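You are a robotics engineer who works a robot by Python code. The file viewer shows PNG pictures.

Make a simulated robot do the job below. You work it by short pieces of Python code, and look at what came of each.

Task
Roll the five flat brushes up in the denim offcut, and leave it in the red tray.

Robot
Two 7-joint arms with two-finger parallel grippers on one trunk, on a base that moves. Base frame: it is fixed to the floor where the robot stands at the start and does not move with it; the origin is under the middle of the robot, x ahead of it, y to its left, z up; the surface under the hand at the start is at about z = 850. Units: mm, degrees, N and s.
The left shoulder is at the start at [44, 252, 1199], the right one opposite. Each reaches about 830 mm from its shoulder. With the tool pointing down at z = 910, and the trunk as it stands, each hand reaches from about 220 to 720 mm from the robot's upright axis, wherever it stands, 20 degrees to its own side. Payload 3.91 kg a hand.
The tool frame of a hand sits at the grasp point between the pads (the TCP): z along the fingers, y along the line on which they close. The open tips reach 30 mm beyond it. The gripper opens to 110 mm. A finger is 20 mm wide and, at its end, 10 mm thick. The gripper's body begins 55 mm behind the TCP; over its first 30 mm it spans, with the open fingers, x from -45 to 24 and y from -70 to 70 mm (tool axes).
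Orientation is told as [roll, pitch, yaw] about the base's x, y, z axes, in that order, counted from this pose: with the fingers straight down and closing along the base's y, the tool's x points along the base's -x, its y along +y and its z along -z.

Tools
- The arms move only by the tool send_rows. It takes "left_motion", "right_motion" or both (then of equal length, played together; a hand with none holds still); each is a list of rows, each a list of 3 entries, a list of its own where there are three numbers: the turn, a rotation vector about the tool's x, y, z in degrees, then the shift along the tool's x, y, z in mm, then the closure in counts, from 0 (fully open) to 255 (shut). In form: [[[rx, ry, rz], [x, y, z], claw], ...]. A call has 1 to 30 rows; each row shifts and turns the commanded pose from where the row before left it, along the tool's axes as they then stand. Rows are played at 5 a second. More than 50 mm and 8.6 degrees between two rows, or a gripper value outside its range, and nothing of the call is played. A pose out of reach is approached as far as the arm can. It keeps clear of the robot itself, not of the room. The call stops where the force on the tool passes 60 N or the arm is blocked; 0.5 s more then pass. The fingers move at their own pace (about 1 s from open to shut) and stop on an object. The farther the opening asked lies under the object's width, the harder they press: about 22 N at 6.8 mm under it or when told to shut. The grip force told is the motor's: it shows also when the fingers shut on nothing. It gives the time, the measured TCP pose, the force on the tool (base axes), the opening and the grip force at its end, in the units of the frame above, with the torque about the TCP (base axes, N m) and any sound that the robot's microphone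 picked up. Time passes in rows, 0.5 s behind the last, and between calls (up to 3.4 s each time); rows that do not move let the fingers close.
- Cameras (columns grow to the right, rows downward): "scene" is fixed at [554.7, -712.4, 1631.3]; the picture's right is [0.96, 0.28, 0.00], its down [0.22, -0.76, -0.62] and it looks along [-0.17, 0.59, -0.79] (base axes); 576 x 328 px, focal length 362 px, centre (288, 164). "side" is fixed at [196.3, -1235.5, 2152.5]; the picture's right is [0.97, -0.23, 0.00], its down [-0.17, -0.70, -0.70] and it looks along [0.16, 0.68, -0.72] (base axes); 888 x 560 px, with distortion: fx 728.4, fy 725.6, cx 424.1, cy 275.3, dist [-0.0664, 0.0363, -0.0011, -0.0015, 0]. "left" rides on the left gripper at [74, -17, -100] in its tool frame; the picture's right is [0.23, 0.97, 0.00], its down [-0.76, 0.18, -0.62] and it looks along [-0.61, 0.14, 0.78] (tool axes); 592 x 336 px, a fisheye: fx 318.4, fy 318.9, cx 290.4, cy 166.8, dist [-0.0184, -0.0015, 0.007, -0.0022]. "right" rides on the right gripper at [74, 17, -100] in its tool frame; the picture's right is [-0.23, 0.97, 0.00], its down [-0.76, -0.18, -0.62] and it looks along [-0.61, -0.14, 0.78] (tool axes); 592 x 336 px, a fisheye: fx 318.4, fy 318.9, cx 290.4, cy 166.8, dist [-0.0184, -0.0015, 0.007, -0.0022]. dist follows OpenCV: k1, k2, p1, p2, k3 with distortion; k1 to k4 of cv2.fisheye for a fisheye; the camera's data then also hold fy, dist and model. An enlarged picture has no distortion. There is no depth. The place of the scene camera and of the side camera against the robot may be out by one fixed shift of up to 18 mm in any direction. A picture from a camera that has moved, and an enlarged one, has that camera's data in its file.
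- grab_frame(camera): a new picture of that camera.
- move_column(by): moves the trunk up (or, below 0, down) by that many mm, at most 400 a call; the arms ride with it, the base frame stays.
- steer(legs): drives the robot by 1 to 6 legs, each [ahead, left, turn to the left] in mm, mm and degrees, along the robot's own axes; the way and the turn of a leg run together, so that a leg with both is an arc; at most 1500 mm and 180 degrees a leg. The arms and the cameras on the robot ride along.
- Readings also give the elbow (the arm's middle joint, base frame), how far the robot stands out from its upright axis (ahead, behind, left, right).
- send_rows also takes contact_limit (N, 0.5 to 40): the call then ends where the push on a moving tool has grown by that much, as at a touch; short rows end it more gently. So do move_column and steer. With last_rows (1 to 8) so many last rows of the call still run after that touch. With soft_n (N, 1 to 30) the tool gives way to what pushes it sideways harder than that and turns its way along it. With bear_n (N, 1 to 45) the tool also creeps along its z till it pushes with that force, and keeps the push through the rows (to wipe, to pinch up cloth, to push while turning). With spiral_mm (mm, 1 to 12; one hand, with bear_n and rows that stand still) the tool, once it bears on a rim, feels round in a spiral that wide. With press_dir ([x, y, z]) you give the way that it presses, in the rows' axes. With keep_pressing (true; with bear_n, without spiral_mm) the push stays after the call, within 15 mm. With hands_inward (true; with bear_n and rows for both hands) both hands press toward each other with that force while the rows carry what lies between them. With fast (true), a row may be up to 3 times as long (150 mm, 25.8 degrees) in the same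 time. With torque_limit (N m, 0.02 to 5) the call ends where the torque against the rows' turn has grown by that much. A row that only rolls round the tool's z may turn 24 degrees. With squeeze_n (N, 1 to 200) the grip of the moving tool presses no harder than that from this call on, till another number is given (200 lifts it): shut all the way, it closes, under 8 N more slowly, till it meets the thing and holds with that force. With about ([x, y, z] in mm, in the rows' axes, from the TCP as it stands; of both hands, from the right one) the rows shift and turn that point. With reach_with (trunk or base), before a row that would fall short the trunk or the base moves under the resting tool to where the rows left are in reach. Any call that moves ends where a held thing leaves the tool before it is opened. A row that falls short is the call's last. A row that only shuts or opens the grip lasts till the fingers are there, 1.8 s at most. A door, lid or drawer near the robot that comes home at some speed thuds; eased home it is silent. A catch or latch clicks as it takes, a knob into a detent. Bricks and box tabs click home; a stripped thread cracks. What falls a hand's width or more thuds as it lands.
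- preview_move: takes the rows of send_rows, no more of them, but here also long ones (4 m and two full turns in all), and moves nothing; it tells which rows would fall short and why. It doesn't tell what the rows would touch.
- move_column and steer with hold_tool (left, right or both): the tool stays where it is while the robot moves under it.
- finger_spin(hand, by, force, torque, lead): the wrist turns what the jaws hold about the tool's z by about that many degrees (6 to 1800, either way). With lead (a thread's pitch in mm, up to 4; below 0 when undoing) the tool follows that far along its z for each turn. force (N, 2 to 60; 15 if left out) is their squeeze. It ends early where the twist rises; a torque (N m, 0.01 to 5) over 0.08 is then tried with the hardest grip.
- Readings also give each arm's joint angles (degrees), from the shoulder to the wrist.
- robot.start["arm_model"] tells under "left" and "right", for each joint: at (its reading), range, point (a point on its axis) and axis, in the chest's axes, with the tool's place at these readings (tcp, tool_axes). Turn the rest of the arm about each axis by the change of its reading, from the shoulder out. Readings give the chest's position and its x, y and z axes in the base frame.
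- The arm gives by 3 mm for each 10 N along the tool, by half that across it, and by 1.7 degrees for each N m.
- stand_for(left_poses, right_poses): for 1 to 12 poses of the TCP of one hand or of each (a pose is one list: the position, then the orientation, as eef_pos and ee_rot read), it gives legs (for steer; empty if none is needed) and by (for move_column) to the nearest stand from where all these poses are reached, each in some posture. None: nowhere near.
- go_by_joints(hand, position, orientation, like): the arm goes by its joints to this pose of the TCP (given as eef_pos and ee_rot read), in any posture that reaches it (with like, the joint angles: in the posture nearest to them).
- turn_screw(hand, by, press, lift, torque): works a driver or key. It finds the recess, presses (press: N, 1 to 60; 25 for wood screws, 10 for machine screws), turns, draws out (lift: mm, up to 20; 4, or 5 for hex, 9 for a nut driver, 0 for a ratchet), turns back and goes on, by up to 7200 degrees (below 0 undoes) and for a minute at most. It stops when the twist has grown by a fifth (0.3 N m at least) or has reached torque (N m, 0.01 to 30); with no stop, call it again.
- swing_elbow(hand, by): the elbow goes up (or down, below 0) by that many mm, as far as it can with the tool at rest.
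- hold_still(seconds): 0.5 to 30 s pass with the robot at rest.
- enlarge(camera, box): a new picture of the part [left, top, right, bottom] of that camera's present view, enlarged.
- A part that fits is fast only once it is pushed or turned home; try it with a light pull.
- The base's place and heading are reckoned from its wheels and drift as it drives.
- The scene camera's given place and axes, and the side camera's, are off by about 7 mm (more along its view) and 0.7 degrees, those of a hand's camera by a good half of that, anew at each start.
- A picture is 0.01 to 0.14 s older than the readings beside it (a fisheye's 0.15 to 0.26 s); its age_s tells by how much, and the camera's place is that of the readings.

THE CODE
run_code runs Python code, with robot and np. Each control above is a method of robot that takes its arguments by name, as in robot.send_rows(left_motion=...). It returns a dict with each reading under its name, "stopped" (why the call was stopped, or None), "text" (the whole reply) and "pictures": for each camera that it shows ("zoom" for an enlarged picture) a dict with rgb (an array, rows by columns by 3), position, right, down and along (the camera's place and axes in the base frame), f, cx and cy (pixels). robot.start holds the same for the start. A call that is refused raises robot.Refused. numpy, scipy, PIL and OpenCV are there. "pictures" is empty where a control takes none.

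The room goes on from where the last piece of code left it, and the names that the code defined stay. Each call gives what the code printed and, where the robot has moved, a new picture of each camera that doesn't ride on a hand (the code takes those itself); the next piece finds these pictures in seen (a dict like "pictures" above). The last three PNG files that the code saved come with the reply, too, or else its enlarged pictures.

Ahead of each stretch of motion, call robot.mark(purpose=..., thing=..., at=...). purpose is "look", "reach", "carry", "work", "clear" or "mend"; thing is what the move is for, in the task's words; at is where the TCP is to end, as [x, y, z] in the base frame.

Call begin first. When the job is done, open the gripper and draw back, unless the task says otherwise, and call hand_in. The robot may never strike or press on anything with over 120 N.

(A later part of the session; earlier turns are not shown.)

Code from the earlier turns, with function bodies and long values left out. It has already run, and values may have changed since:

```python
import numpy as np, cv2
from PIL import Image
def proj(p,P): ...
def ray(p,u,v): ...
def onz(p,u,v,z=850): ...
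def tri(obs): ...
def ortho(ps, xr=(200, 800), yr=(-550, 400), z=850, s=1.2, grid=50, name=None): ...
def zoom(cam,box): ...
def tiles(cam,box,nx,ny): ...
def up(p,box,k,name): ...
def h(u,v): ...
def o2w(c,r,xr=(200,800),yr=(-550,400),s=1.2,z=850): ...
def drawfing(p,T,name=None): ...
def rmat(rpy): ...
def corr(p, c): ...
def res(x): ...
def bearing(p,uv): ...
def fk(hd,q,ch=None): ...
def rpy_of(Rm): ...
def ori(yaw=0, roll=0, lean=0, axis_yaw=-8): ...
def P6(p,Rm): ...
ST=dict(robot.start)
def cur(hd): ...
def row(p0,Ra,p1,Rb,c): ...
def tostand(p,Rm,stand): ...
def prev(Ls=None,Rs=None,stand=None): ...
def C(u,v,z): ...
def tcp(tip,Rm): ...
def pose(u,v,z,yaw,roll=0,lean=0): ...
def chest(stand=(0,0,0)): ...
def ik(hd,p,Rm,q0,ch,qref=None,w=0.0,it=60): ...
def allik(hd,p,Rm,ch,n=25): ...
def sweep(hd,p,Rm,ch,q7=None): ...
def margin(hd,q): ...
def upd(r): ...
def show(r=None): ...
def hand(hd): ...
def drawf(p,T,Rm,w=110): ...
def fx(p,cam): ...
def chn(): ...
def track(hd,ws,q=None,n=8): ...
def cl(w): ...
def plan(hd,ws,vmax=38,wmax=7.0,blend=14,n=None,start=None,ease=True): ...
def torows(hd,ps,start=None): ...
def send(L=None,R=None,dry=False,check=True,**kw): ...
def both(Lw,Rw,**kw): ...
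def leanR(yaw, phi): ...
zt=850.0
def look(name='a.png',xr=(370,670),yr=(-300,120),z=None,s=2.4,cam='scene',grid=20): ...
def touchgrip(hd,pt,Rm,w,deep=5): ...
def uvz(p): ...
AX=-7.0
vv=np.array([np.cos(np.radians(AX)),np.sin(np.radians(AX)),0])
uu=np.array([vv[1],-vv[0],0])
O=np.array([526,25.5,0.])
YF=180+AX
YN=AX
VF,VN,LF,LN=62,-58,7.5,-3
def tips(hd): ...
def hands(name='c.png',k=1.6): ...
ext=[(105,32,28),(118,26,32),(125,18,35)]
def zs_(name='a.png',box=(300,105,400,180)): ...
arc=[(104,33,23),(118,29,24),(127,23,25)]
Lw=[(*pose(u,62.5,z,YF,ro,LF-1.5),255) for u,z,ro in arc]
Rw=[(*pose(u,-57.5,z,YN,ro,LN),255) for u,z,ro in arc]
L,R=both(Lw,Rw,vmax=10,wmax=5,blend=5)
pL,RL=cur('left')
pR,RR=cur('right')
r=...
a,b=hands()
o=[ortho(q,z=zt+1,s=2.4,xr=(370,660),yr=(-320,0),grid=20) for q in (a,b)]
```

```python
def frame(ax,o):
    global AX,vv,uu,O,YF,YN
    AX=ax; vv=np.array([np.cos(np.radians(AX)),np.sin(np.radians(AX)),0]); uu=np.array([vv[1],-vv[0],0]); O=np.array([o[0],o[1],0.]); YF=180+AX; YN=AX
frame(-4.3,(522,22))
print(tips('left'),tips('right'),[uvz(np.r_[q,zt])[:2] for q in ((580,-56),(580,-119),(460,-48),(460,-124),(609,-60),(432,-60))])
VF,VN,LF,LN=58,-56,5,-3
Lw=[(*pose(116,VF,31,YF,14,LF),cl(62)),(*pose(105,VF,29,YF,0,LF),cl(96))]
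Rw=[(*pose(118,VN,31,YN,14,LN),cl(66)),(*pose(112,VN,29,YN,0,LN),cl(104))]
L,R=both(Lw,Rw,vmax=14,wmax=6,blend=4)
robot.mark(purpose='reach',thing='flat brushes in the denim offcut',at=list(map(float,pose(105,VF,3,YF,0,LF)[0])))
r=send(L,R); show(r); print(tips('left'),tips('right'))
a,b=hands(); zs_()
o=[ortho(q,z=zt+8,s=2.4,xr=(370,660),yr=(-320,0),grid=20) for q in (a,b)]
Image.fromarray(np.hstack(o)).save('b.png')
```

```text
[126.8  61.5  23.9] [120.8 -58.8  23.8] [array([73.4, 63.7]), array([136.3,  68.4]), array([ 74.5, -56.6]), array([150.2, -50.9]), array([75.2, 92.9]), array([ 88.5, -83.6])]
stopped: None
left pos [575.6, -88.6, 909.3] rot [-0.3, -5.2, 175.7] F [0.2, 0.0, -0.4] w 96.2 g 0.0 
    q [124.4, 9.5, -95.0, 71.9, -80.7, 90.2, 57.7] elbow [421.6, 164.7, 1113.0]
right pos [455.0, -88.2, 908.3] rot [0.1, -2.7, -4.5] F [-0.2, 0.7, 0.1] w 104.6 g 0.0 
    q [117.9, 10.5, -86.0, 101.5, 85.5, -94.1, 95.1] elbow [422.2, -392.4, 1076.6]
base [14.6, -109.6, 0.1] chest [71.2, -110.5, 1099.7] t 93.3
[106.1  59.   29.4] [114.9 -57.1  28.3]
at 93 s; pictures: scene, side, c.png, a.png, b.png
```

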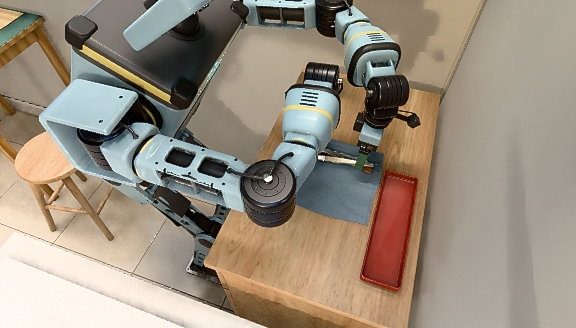

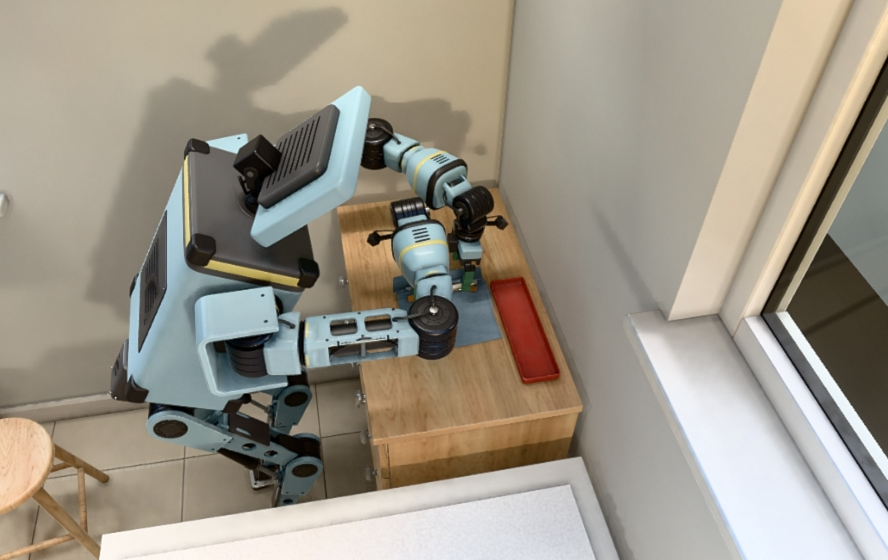

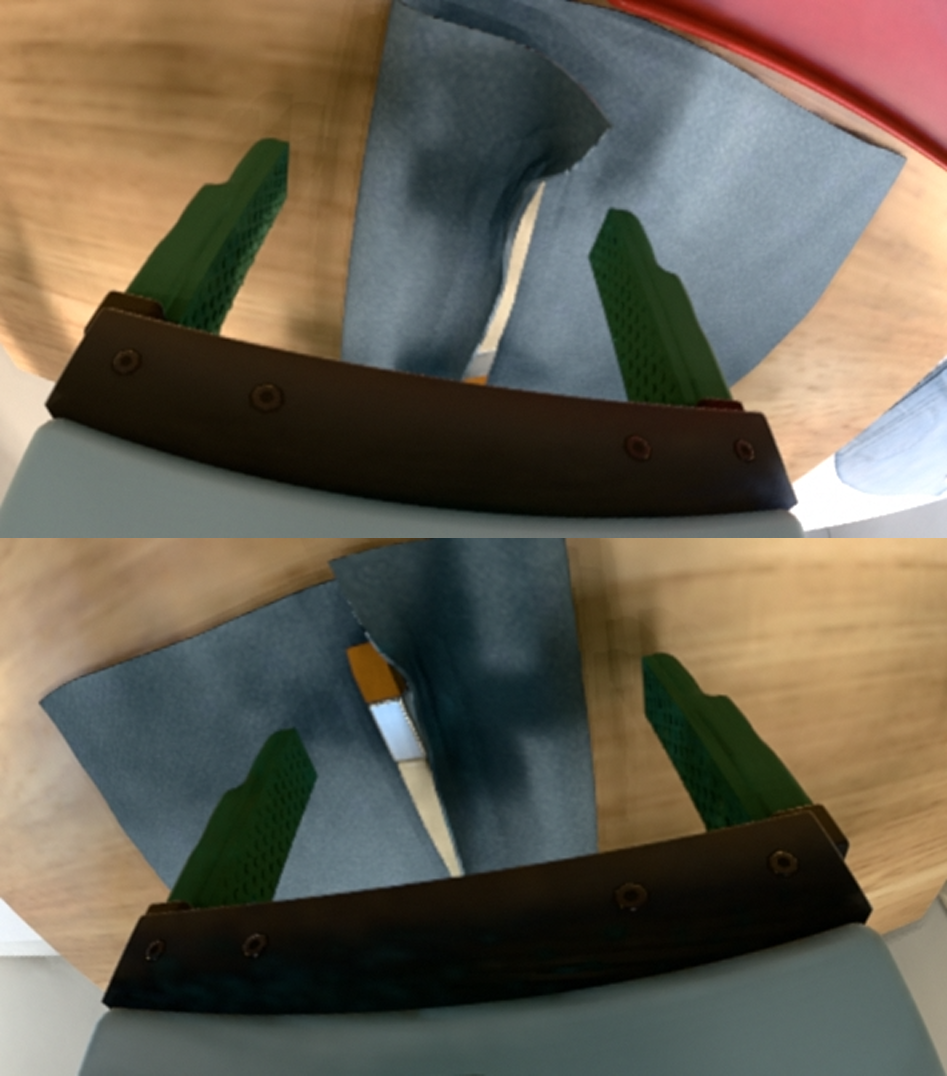

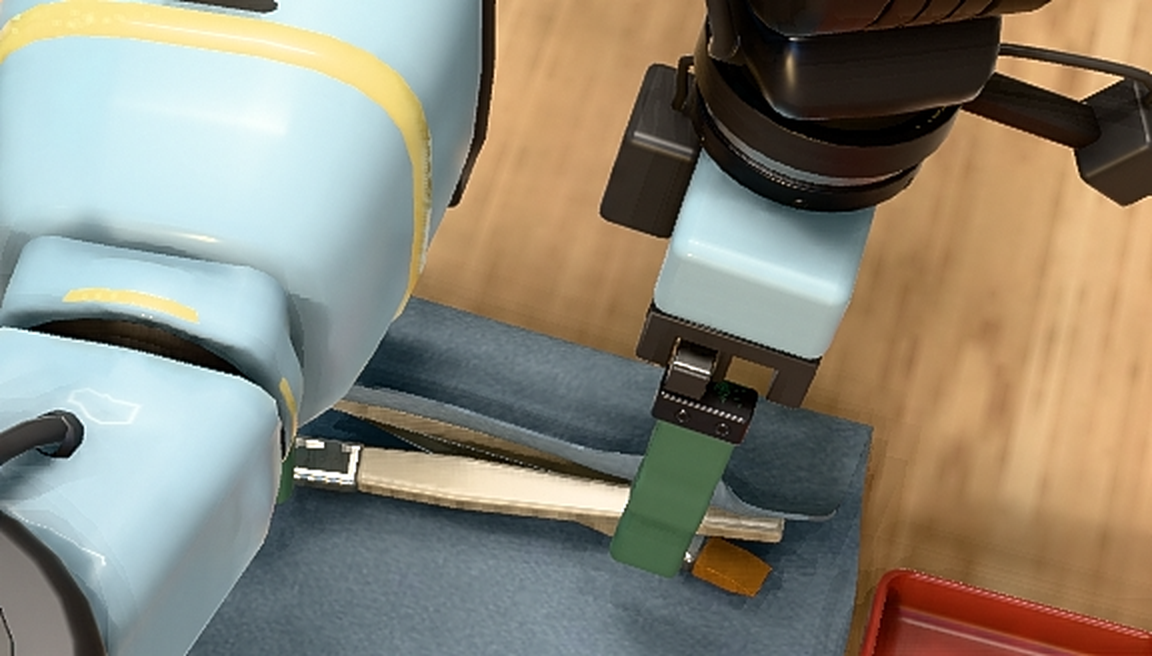

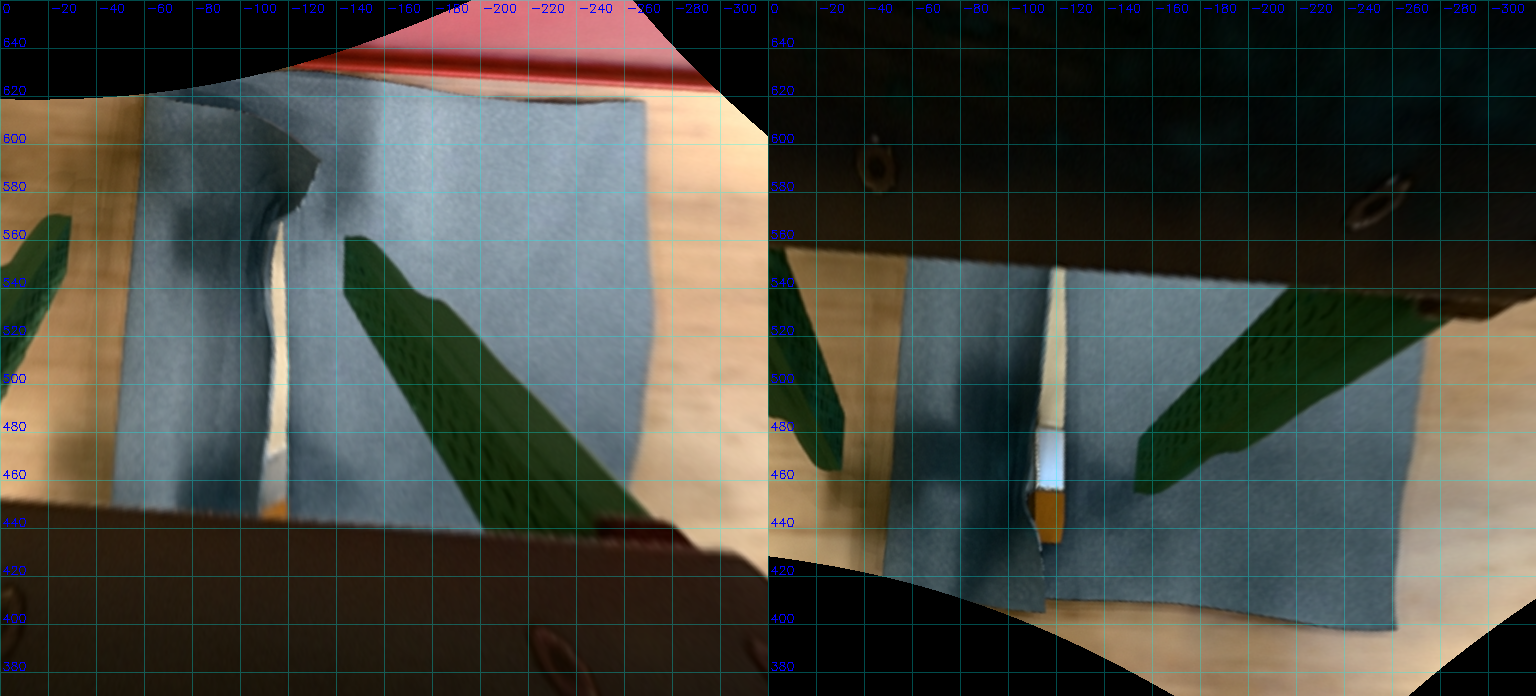

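```python
L,R=both([(*pose(105,VF,4,YF,0,LF),cl(90))],[(*pose(112,VN,3.5,YN,0,LN),cl(98))],vmax=14)
r=send(L,R); print(tips('left'),tips('right'),ST['left_force'],ST['right_force'])
robot.mark(purpose='work',thing='flat brushes in the denim offcut',at=list(map(float,pose(92,VF,4,YF,0,LF)[0])))
L=[(*pose(u,VF,4,YF,0,LF),cl(w)) for u,w in ((104,80),(103,70),(101,62),(98,55),(95,49),(93,44),(92.5,44))]
R=[(*pose(u,VN,3.5,YN,0,LN),cl(w)) for u,w in ((110,84),(106,72),(102,63),(98,55),(95,49),(93,44),(92.5,44))]
r=send(L,R,squeeze_n=10); show(r); print(tips('left'),tips('right'))
a,b=hands(); zs_()
```

```text
[106.6  55.1   4.4] [111.6 -54.3   4.6] [-0.1, -0.6, 0.2] [0.2, -0.4, -0.3]
stopped: None
left pos [576.4, -74.2, 883.6] rot [-0.3, -4.7, 175.6] F [-0.6, 1.1, 0.3] w 54.3 g 0.0 
    q [122.3, 11.5, -96.1, 73.5, -82.7, 87.8, 57.1] elbow [421.0, 180.7, 1099.5]
right pos [458.2, -65.0, 885.3] rot [-0.4, -3.0, -4.5] F [-0.5, 0.6, -0.5] w 62.2 g 0.0 
    q [116.2, 6.5, -88.5, 97.6, 83.0, -92.1, 95.3] elbow [421.2, -369.6, 1065.8]
base [14.6, -109.6, 0.1] chest [71.1, -110.7, 1099.5] t 96.9
[91.7 59.   3.7] [ 91.8 -55.5   5.3]
at 98 s; pictures: scene, side, c.png, a.png
```

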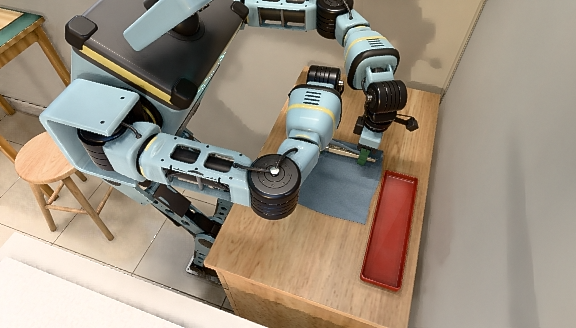

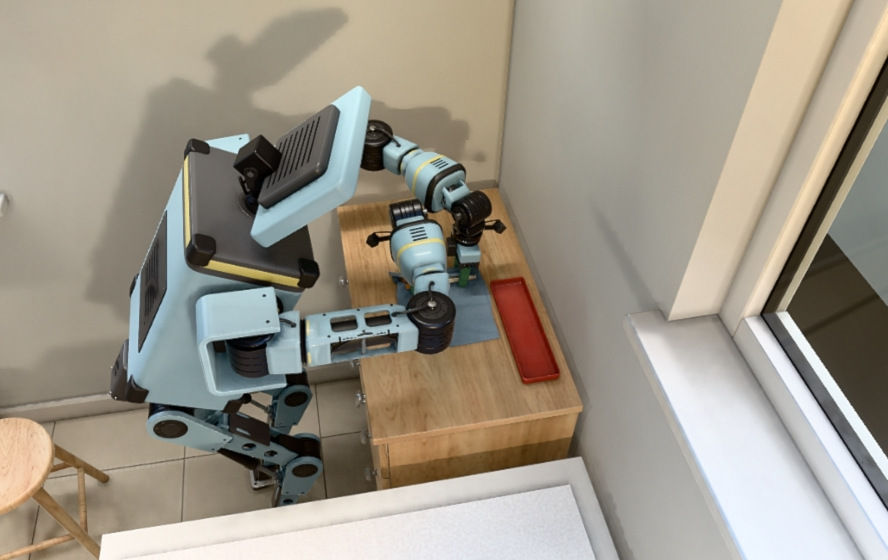

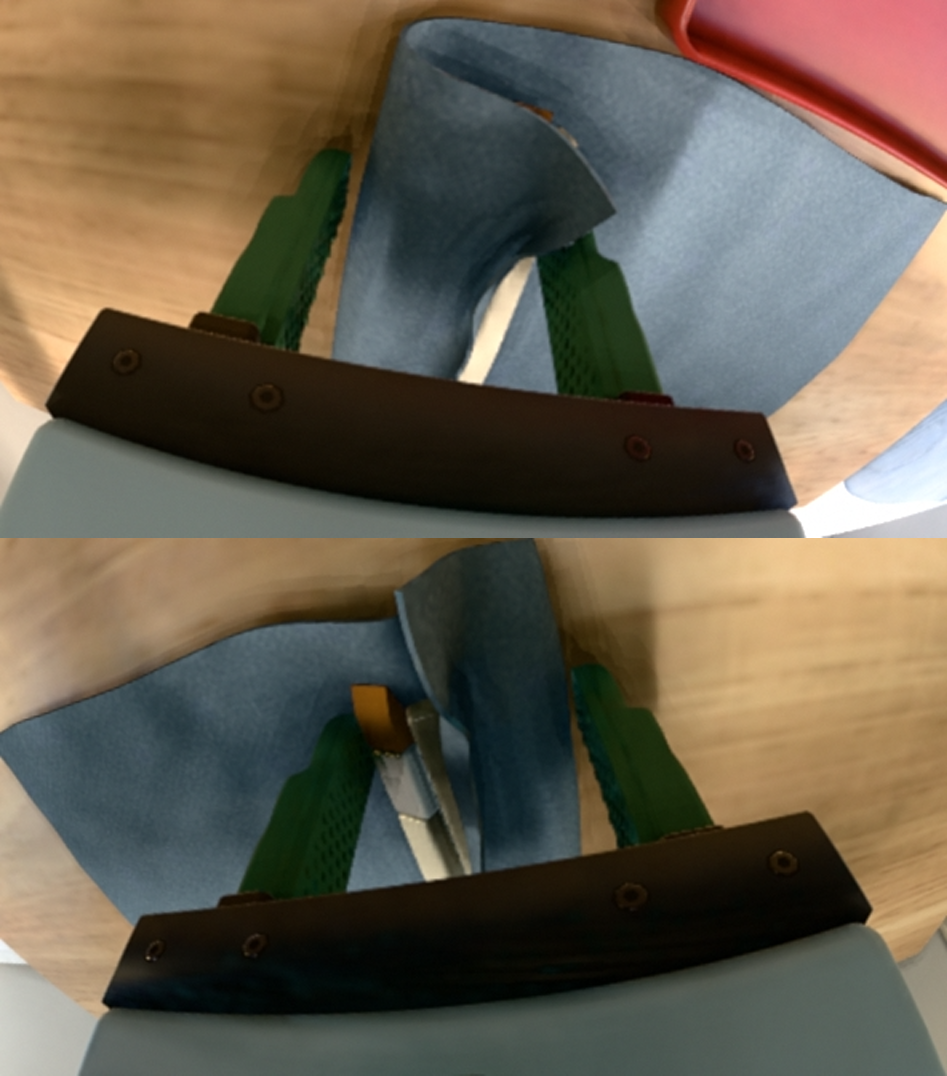

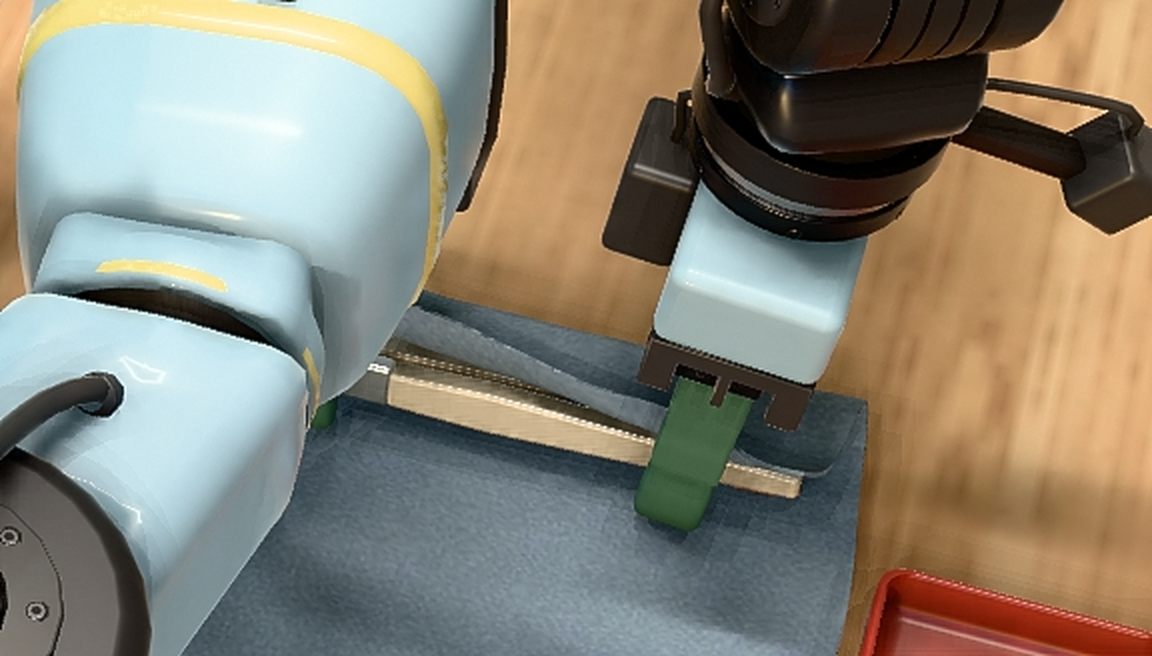

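```python
r=upd(robot.hold_still(seconds=0.5)); show(r)
a,b=hands(); zs_()
o=[ortho(q,z=zt+12,s=3,xr=(380,650),yr=(-200,20),grid=20) for q in (a,b)]
Image.fromarray(np.hstack(o)).save('b.png')
```

```text
stopped: None
left pos [576.2, -74.1, 883.8] rot [-0.3, -4.7, 175.6] F [0.0, 0.1, -0.2] w 44.7 g 3.4 
    q [122.3, 11.6, -96.1, 73.5, -82.7, 87.9, 57.1] elbow [421.0, 180.7, 1099.5]
right pos [458.4, -64.9, 885.2] rot [-0.4, -3.0, -4.5] F [1.0, 0.4, -0.4] w 45.8 g 4.7 
    q [116.2, 6.5, -88.5, 97.6, 83.0, -92.2, 95.3] elbow [426.0, -371.1, 1063.7]
base [14.6, -109.6, 0.1] chest [71.2, -110.6, 1099.5] t 102.5
at 104 s; pictures: scene, side, c.png, a.png, b.png
```

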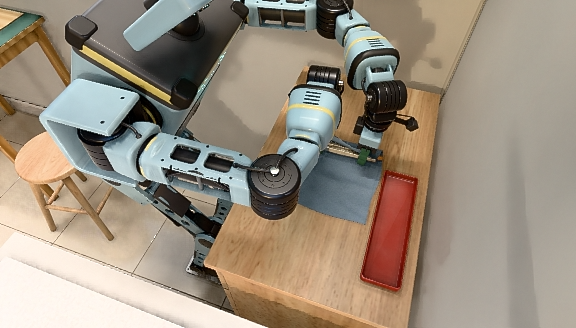

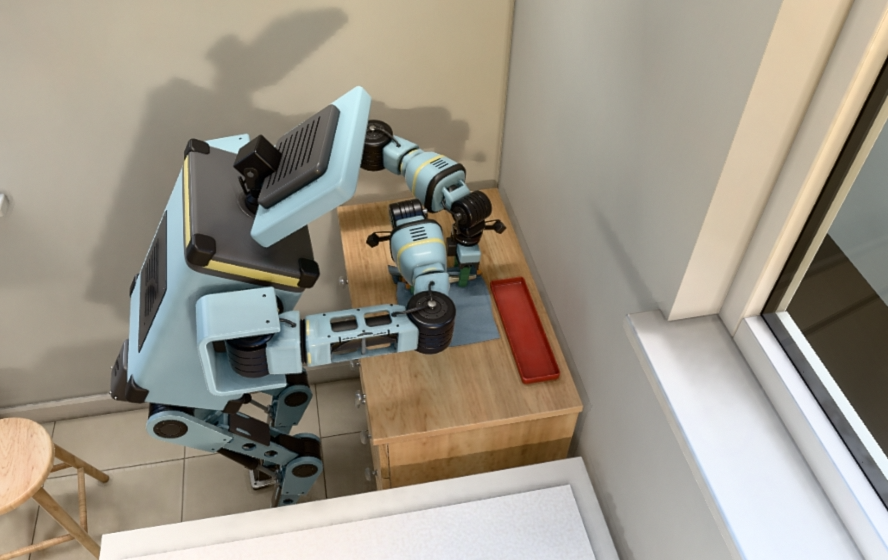

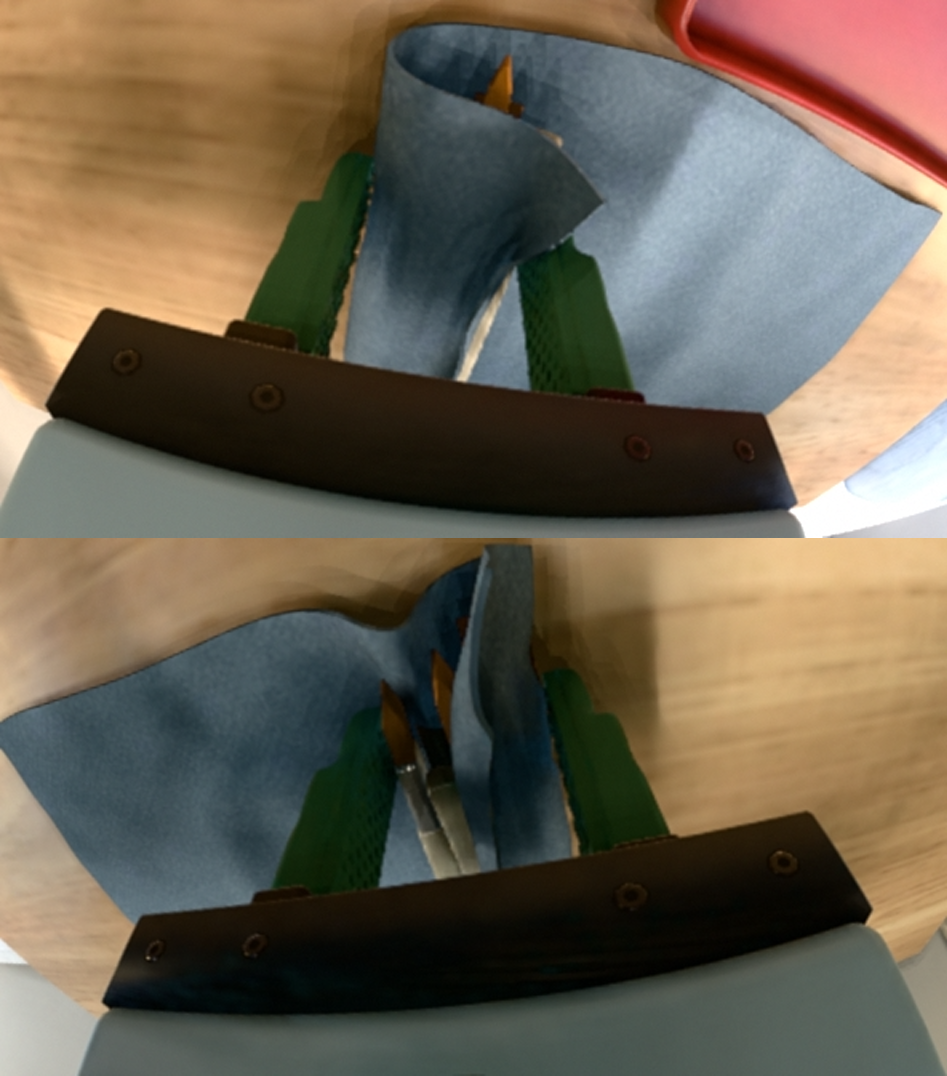

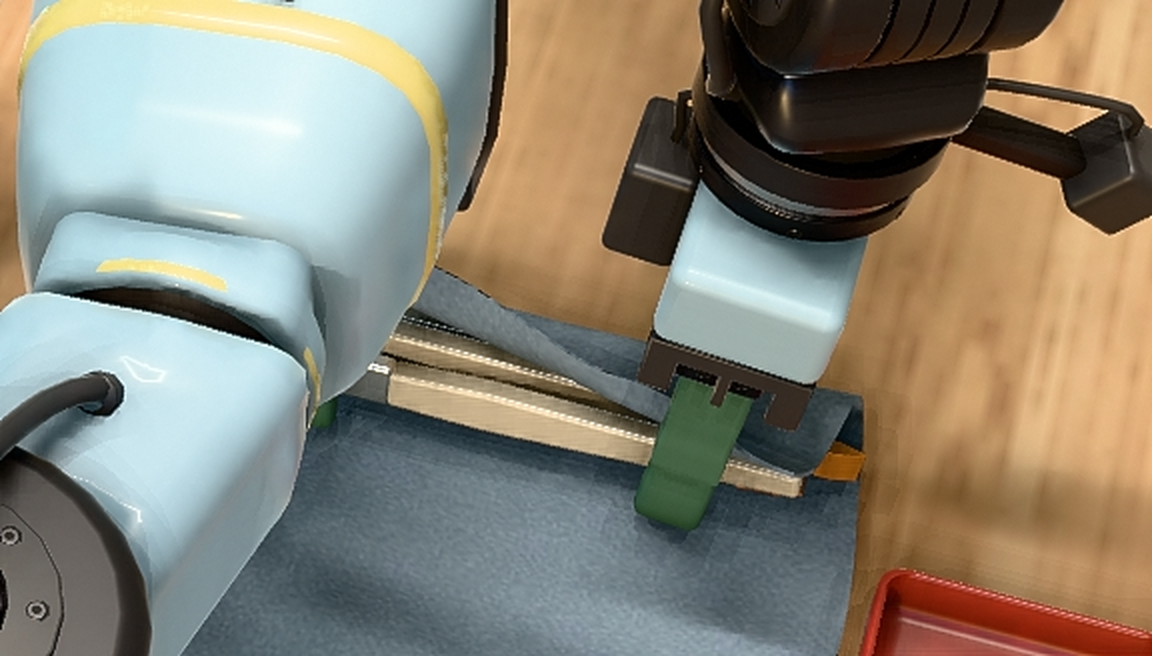

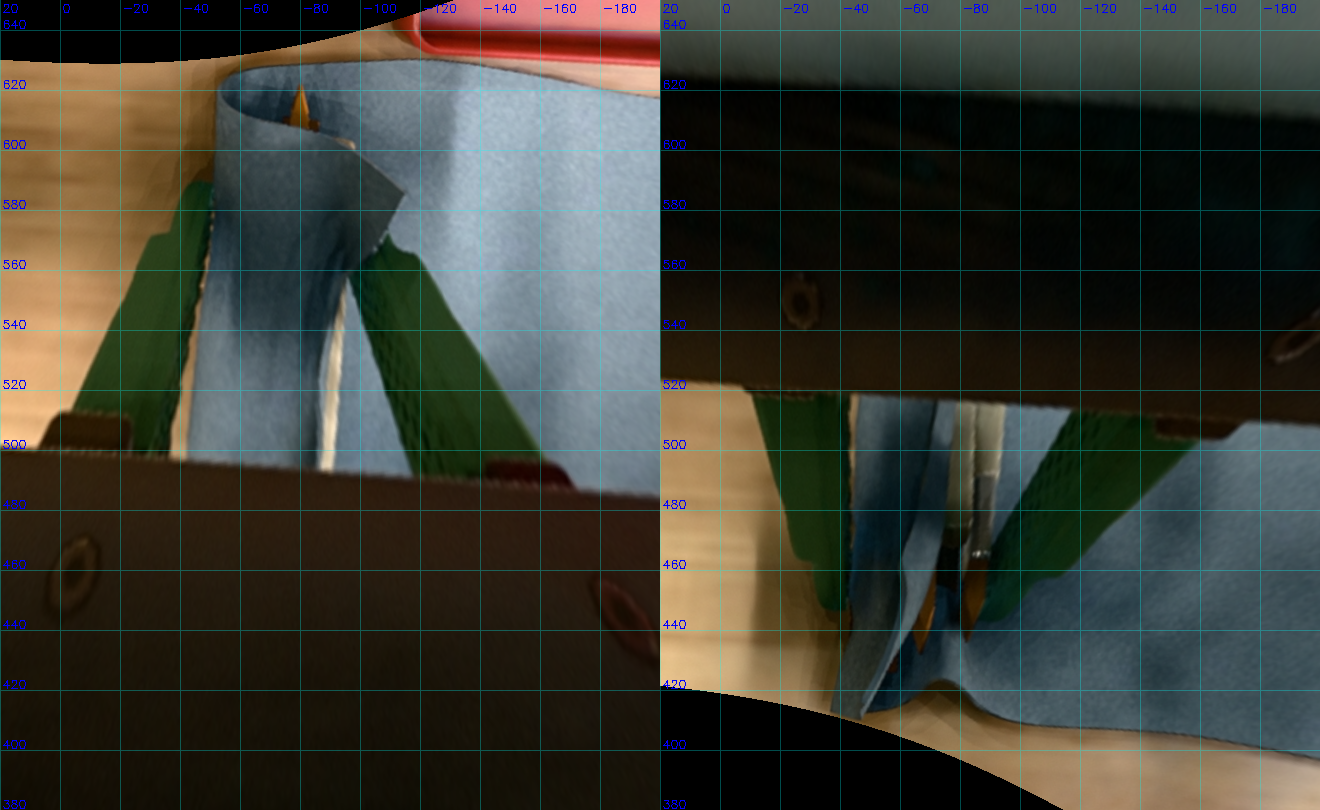

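```python
a=fx(hand('left'),'left');b=fx(hand('right'),'right')
zc=fx(zoom('scene',[318,130,390,175]),'scene'); zd=fx(zoom('side',[385,250,495,320]),'side')
def big(p,k,box=None):
    im=p['rgb'] if box is None else p['rgb'][box[1]:box[3],box[0]:box[2]]
    im=(255*(im/255.)**0.7).astype(np.uint8)
    return cv2.resize(im,None,fx=k,fy=k,interpolation=cv2.INTER_CUBIC)
Image.fromarray(big(zc,2)).save('a.png');Image.fromarray(zd['rgb']).save('b.png')
Image.fromarray(np.hstack([big(a,3,(180,0,420,260)),big(b,3,(180,0,420,260))])).save('c.png')
```

```text
at 108 s; pictures: a.png, b.png, c.png
```

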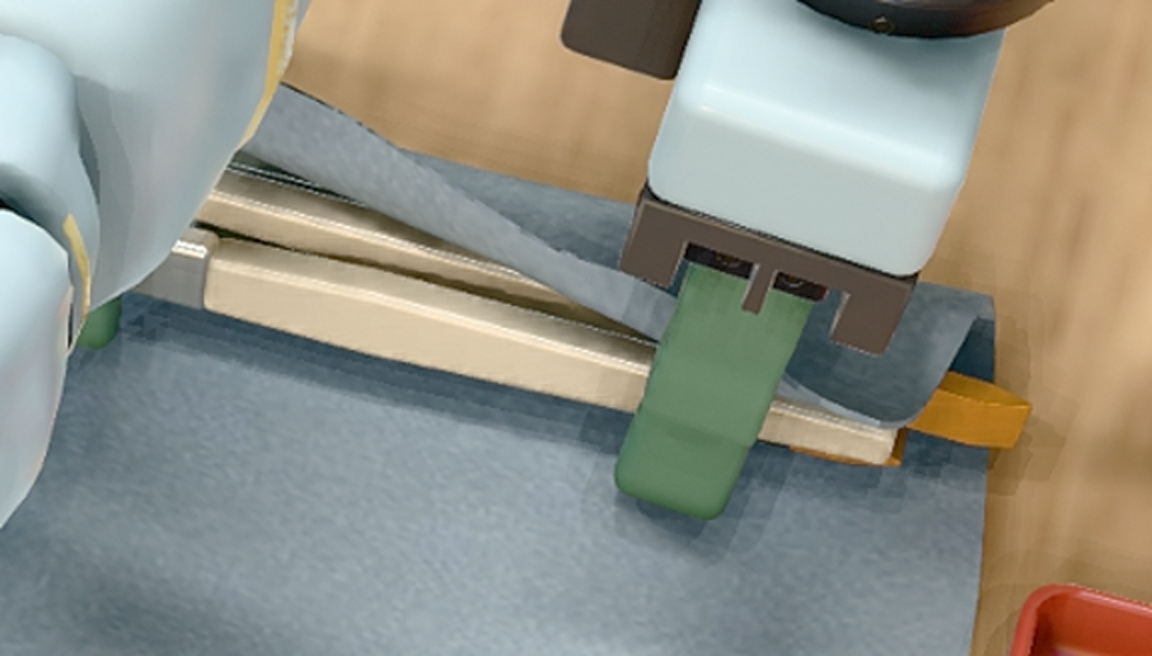

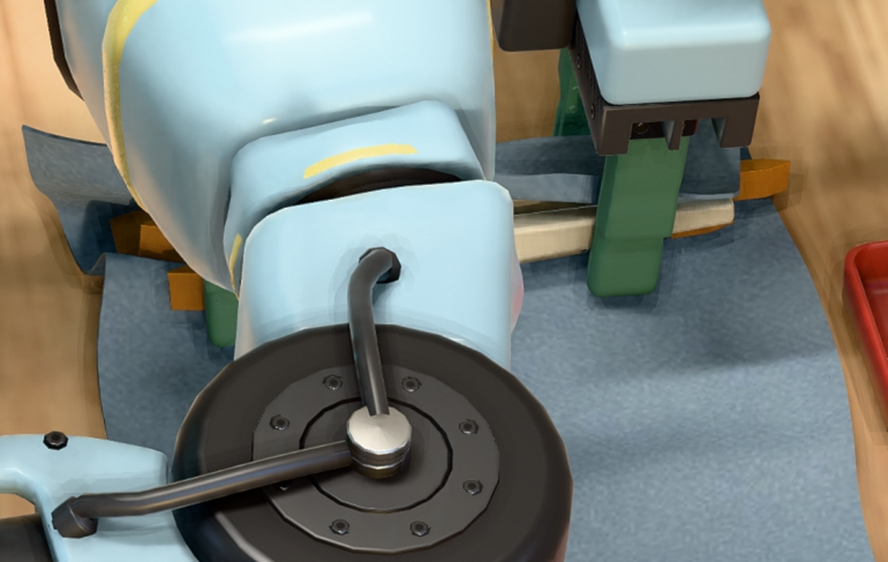

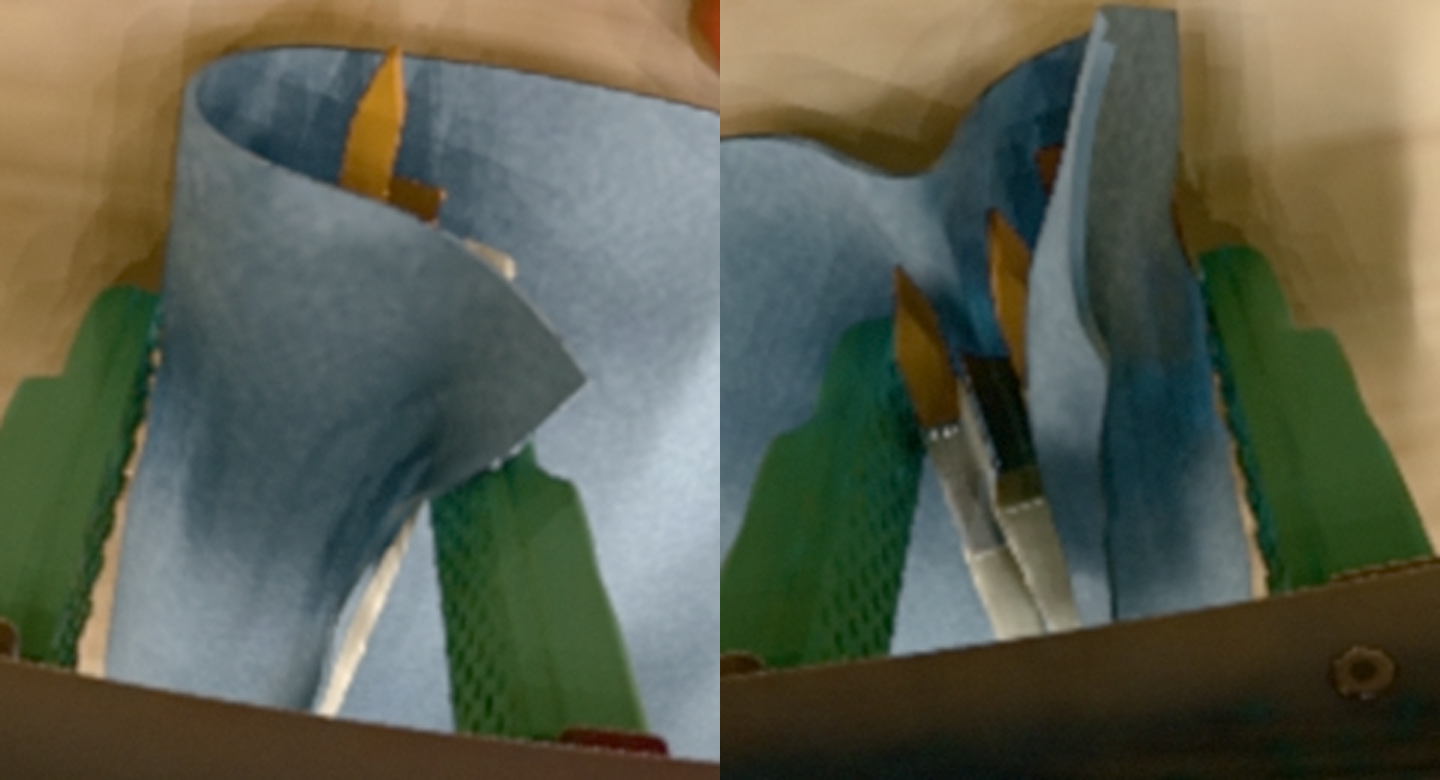

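```python
pL,RL=cur('left');pR,RR=cur('right')
robot.mark(purpose='mend',thing='flat brushes in the denim offcut',at=list(map(float,pL+2.5*uu)))
r=send([(pL+2.5*uu,RL,cl(50))]*2,[(pR+2.5*uu,RR,cl(51))]*2,check=False,squeeze_n=200); show(r)
def snap(box=(318,130,390,175),sbox=(385,250,495,320),hb=(150,0,450,260)):
    global a,b,zc,zd
    a=fx(hand('left'),'left');b=fx(hand('right'),'right')
    zc=fx(zoom('scene',box),'scene'); zd=fx(zoom('side',sbox),'side')
    Image.fromarray(big(zc,2)).save('a.png');Image.fromarray(zd['rgb']).save('b.png')
    Image.fromarray(np.hstack([big(a,2.5,hb),big(b,2.5,hb)])).save('c.png')
snap()
```

```text
stopped: None
left pos [576.0, -77.4, 884.2] rot [-0.3, -4.7, 175.6] F [-0.5, -0.6, 0.4] w 49.5 g 0.0 
    q [122.3, 11.2, -96.1, 73.4, -82.7, 87.9, 57.2] elbow [419.6, 175.3, 1096.0]
right pos [458.2, -68.4, 882.4] rot [-0.4, -3.0, -4.6] F [-0.8, -0.3, 1.1] w 48.5 g 0.5 
    q [116.1, 6.9, -88.5, 97.8, 82.9, -92.1, 95.2] elbow [421.9, -371.1, 1065.7]
base [14.6, -109.6, 0.1] chest [71.1, -110.6, 1099.5] t 108.8
at 109 s; pictures: scene, side, a.png, b.png, c.png
```

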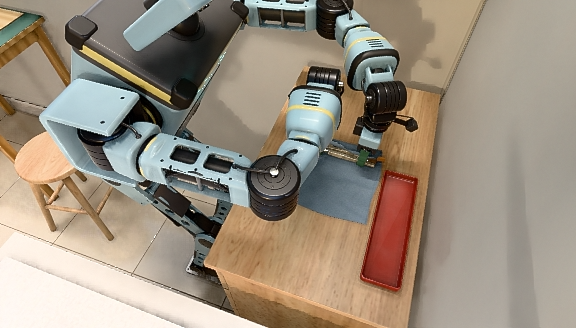

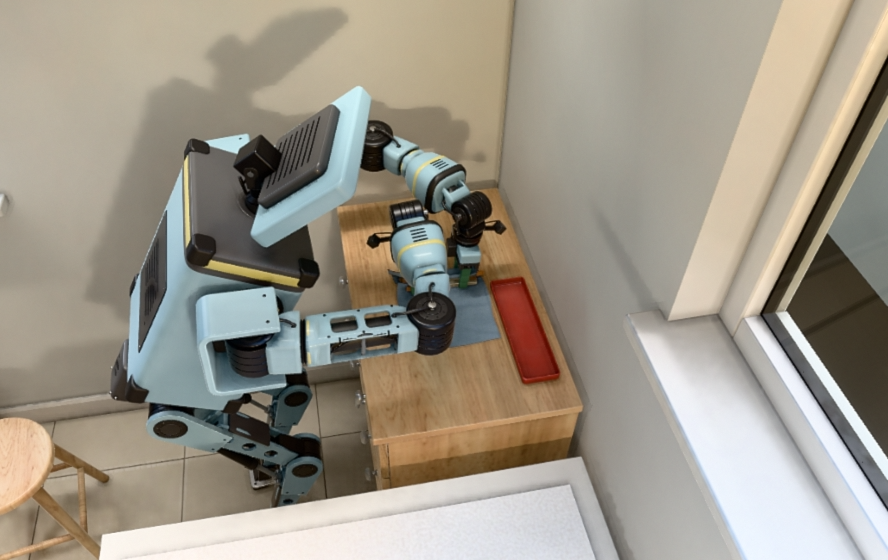

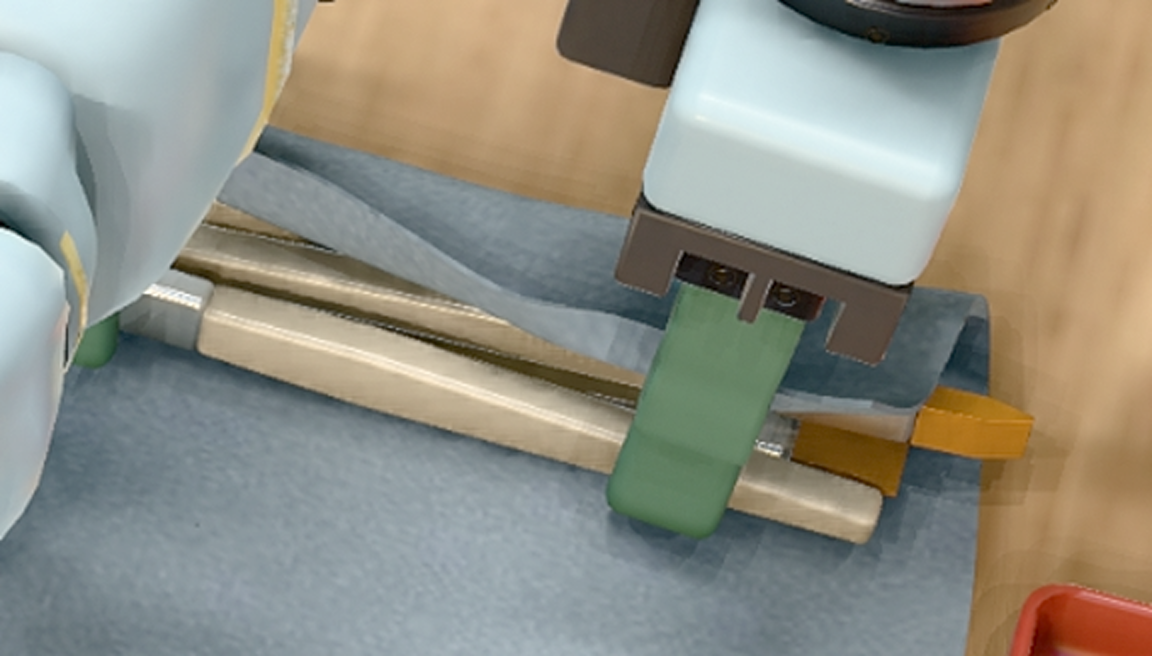

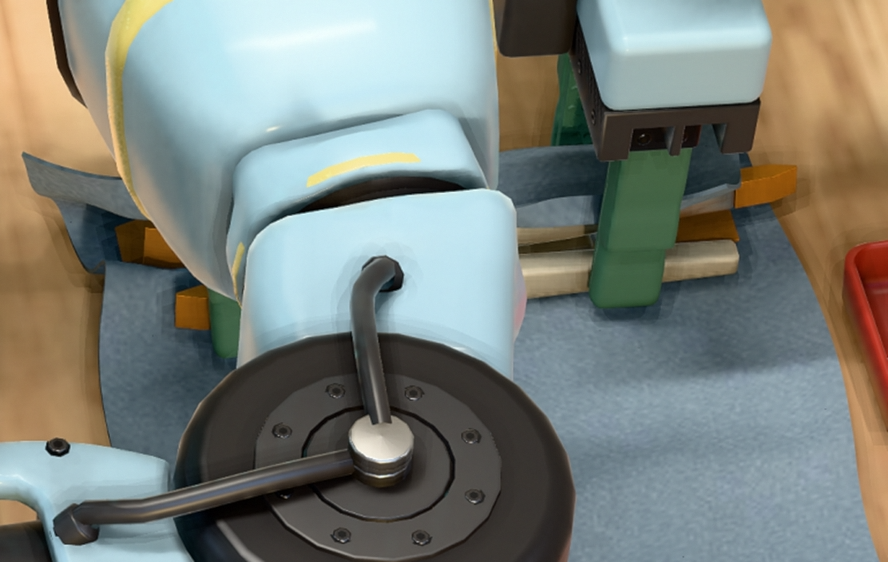

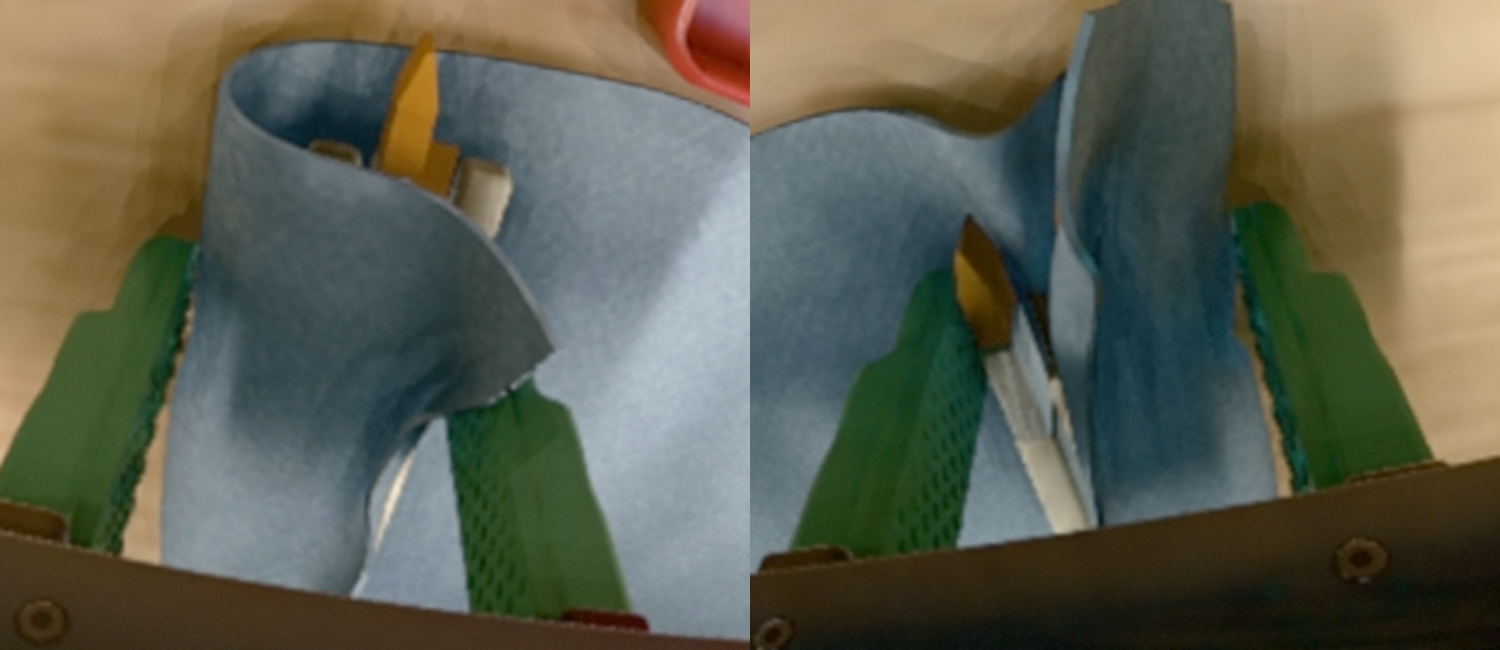

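```python
def dens(P,n=25):
    P=np.array(P,float); return np.vstack([np.linspace(P[i],P[i+1],n,endpoint=False) for i in range(len(P)-1)]+[P[-1:]])
def curve(p1,P1,p2,P2):
    D2=dens(P2); r2=np.array([ray(p2,*q) for q in D2])
    for q in P1:
        d=ray(p1,*q); n=np.cross(d,r2); n/=np.linalg.norm(n,axis=1)[:,None]
        e=abs(n@(p1['position']-p2['position'])); i=e.argmin(); X,_=tri([(p1,*q),(p2,*D2[i])]); print('  ',uvz(X),round(e[i],1))
hc=lambda x,y,off=0:((x-off)/2.5+150,y/2.5)
Es=[(x/2,y/2) for x,y in ((255,152),(330,183),(400,228),(470,275),(530,306),(600,314),(655,326),(780,393),(850,397),(920,412))]
El=[hc(*q) for q in ((553,350),(500,405),(445,415),(410,440),(380,475),(367,510),(362,560),(352,595))]
Er=[hc(*q) for q in ((340,14),(325,90),(316,180),(325,235),(347,272),(345,350),(345,450),(348,525))]
Ed=[(22,152),(70,168),(120,178),(520,200),(600,195),(680,195),(737,185)]
print('left');curve(a,El,zc,Es);print('right');curve(b,Er,zd,Ed);curve(b,Er[5:],zc,Es)
print('B1 tip top',uvz(tri([(zc,1034/2,418/2),(zd,797,167),(a,*hc(432,33))])[0]),tri([(zc,1034/2,418/2),(zd,797,167),(a,*hc(432,33))]))
print('B4 end',uvz(tri([(zc,875/2,500/2),(zd,738,250),(a,*hc(487,170))])[0]))
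print('far edge',[uvz(onz(zc,x/2,y/2,zt+1)) for x,y in ((985,470),(975,600))])
print(tips('left'),tips('right'))
```

```text
left
   [119.6  85.2  40.9] 0.0
   [117.7  70.4  36.9] 0.0
   [111.7  62.5  32.5] 0.0
   [108.2  54.5  31.2] 0.0
   [106.   43.2  29.5] 0.1
   [106.6  30.9  27.6] 0.1
   [108.4  20.4  31.5] 0.1
   [108.2  12.3  34.7] 0.2
right
   [  83.5 -114.6   52.2] 0.2
   [  86.9 -106.9   50.6] 0.1
   [ 90.6 -96.2  48.6] 0.0
   [ 91.8 -88.3  46.4] 0.6
   [ 90.8 -79.3  42.3] 1.3
   [ 93.9 -69.4  43.9] 0.5
   [ 98.2 -50.7  43.5] 0.1
   [101.9 -32.1  42.3] 0.5
   [ 92.1 -38.5  18.4] 23.9
   [ 97.8 -32.4  30.9] 12.0
   [101.6 -28.4  40.4] 3.2
B1 tip top [ 94.6 119.   19.9] (array([633.6, -81.2, 869.9]), [np.float64(0.6717005687823681), np.float64(0.9499056396216501), np.float64(1.5557727389353528)])
B4 end [112.2  96.3   6.2]
far edge [array([ 93.8, 114.5,   1. ]), array([123.9, 118.7,   1. ])]
[94.9 58.8  4.3] [ 95.1 -55.3   2.4]
at 109 s; pictures: none, as the robot has not moved
```

```python
Lw=[(*pose(95,VF,8,YF,0,LF),cl(56)),(*pose(95,VF,52,YF,0,LF),cl(56))]
Rw=[(*pose(95,VN,8,YN,0,LN),cl(55)),(*pose(95,VN,29,YN,0,LN),cl(55))]
L,R=both(Lw,Rw,vmax=16,blend=2)
robot.mark(purpose='mend',thing='denim offcut',at=list(map(float,pose(95,VN,29,YN,0,LN)[0])))
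r=send(L,R); print(tips('left'),tips('right'))
snap()
```

```text
[94.2 58.9 51.4] [ 95.2 -58.1  30.4]
at 110 s; pictures: scene, side, a.png, b.png, c.png
```

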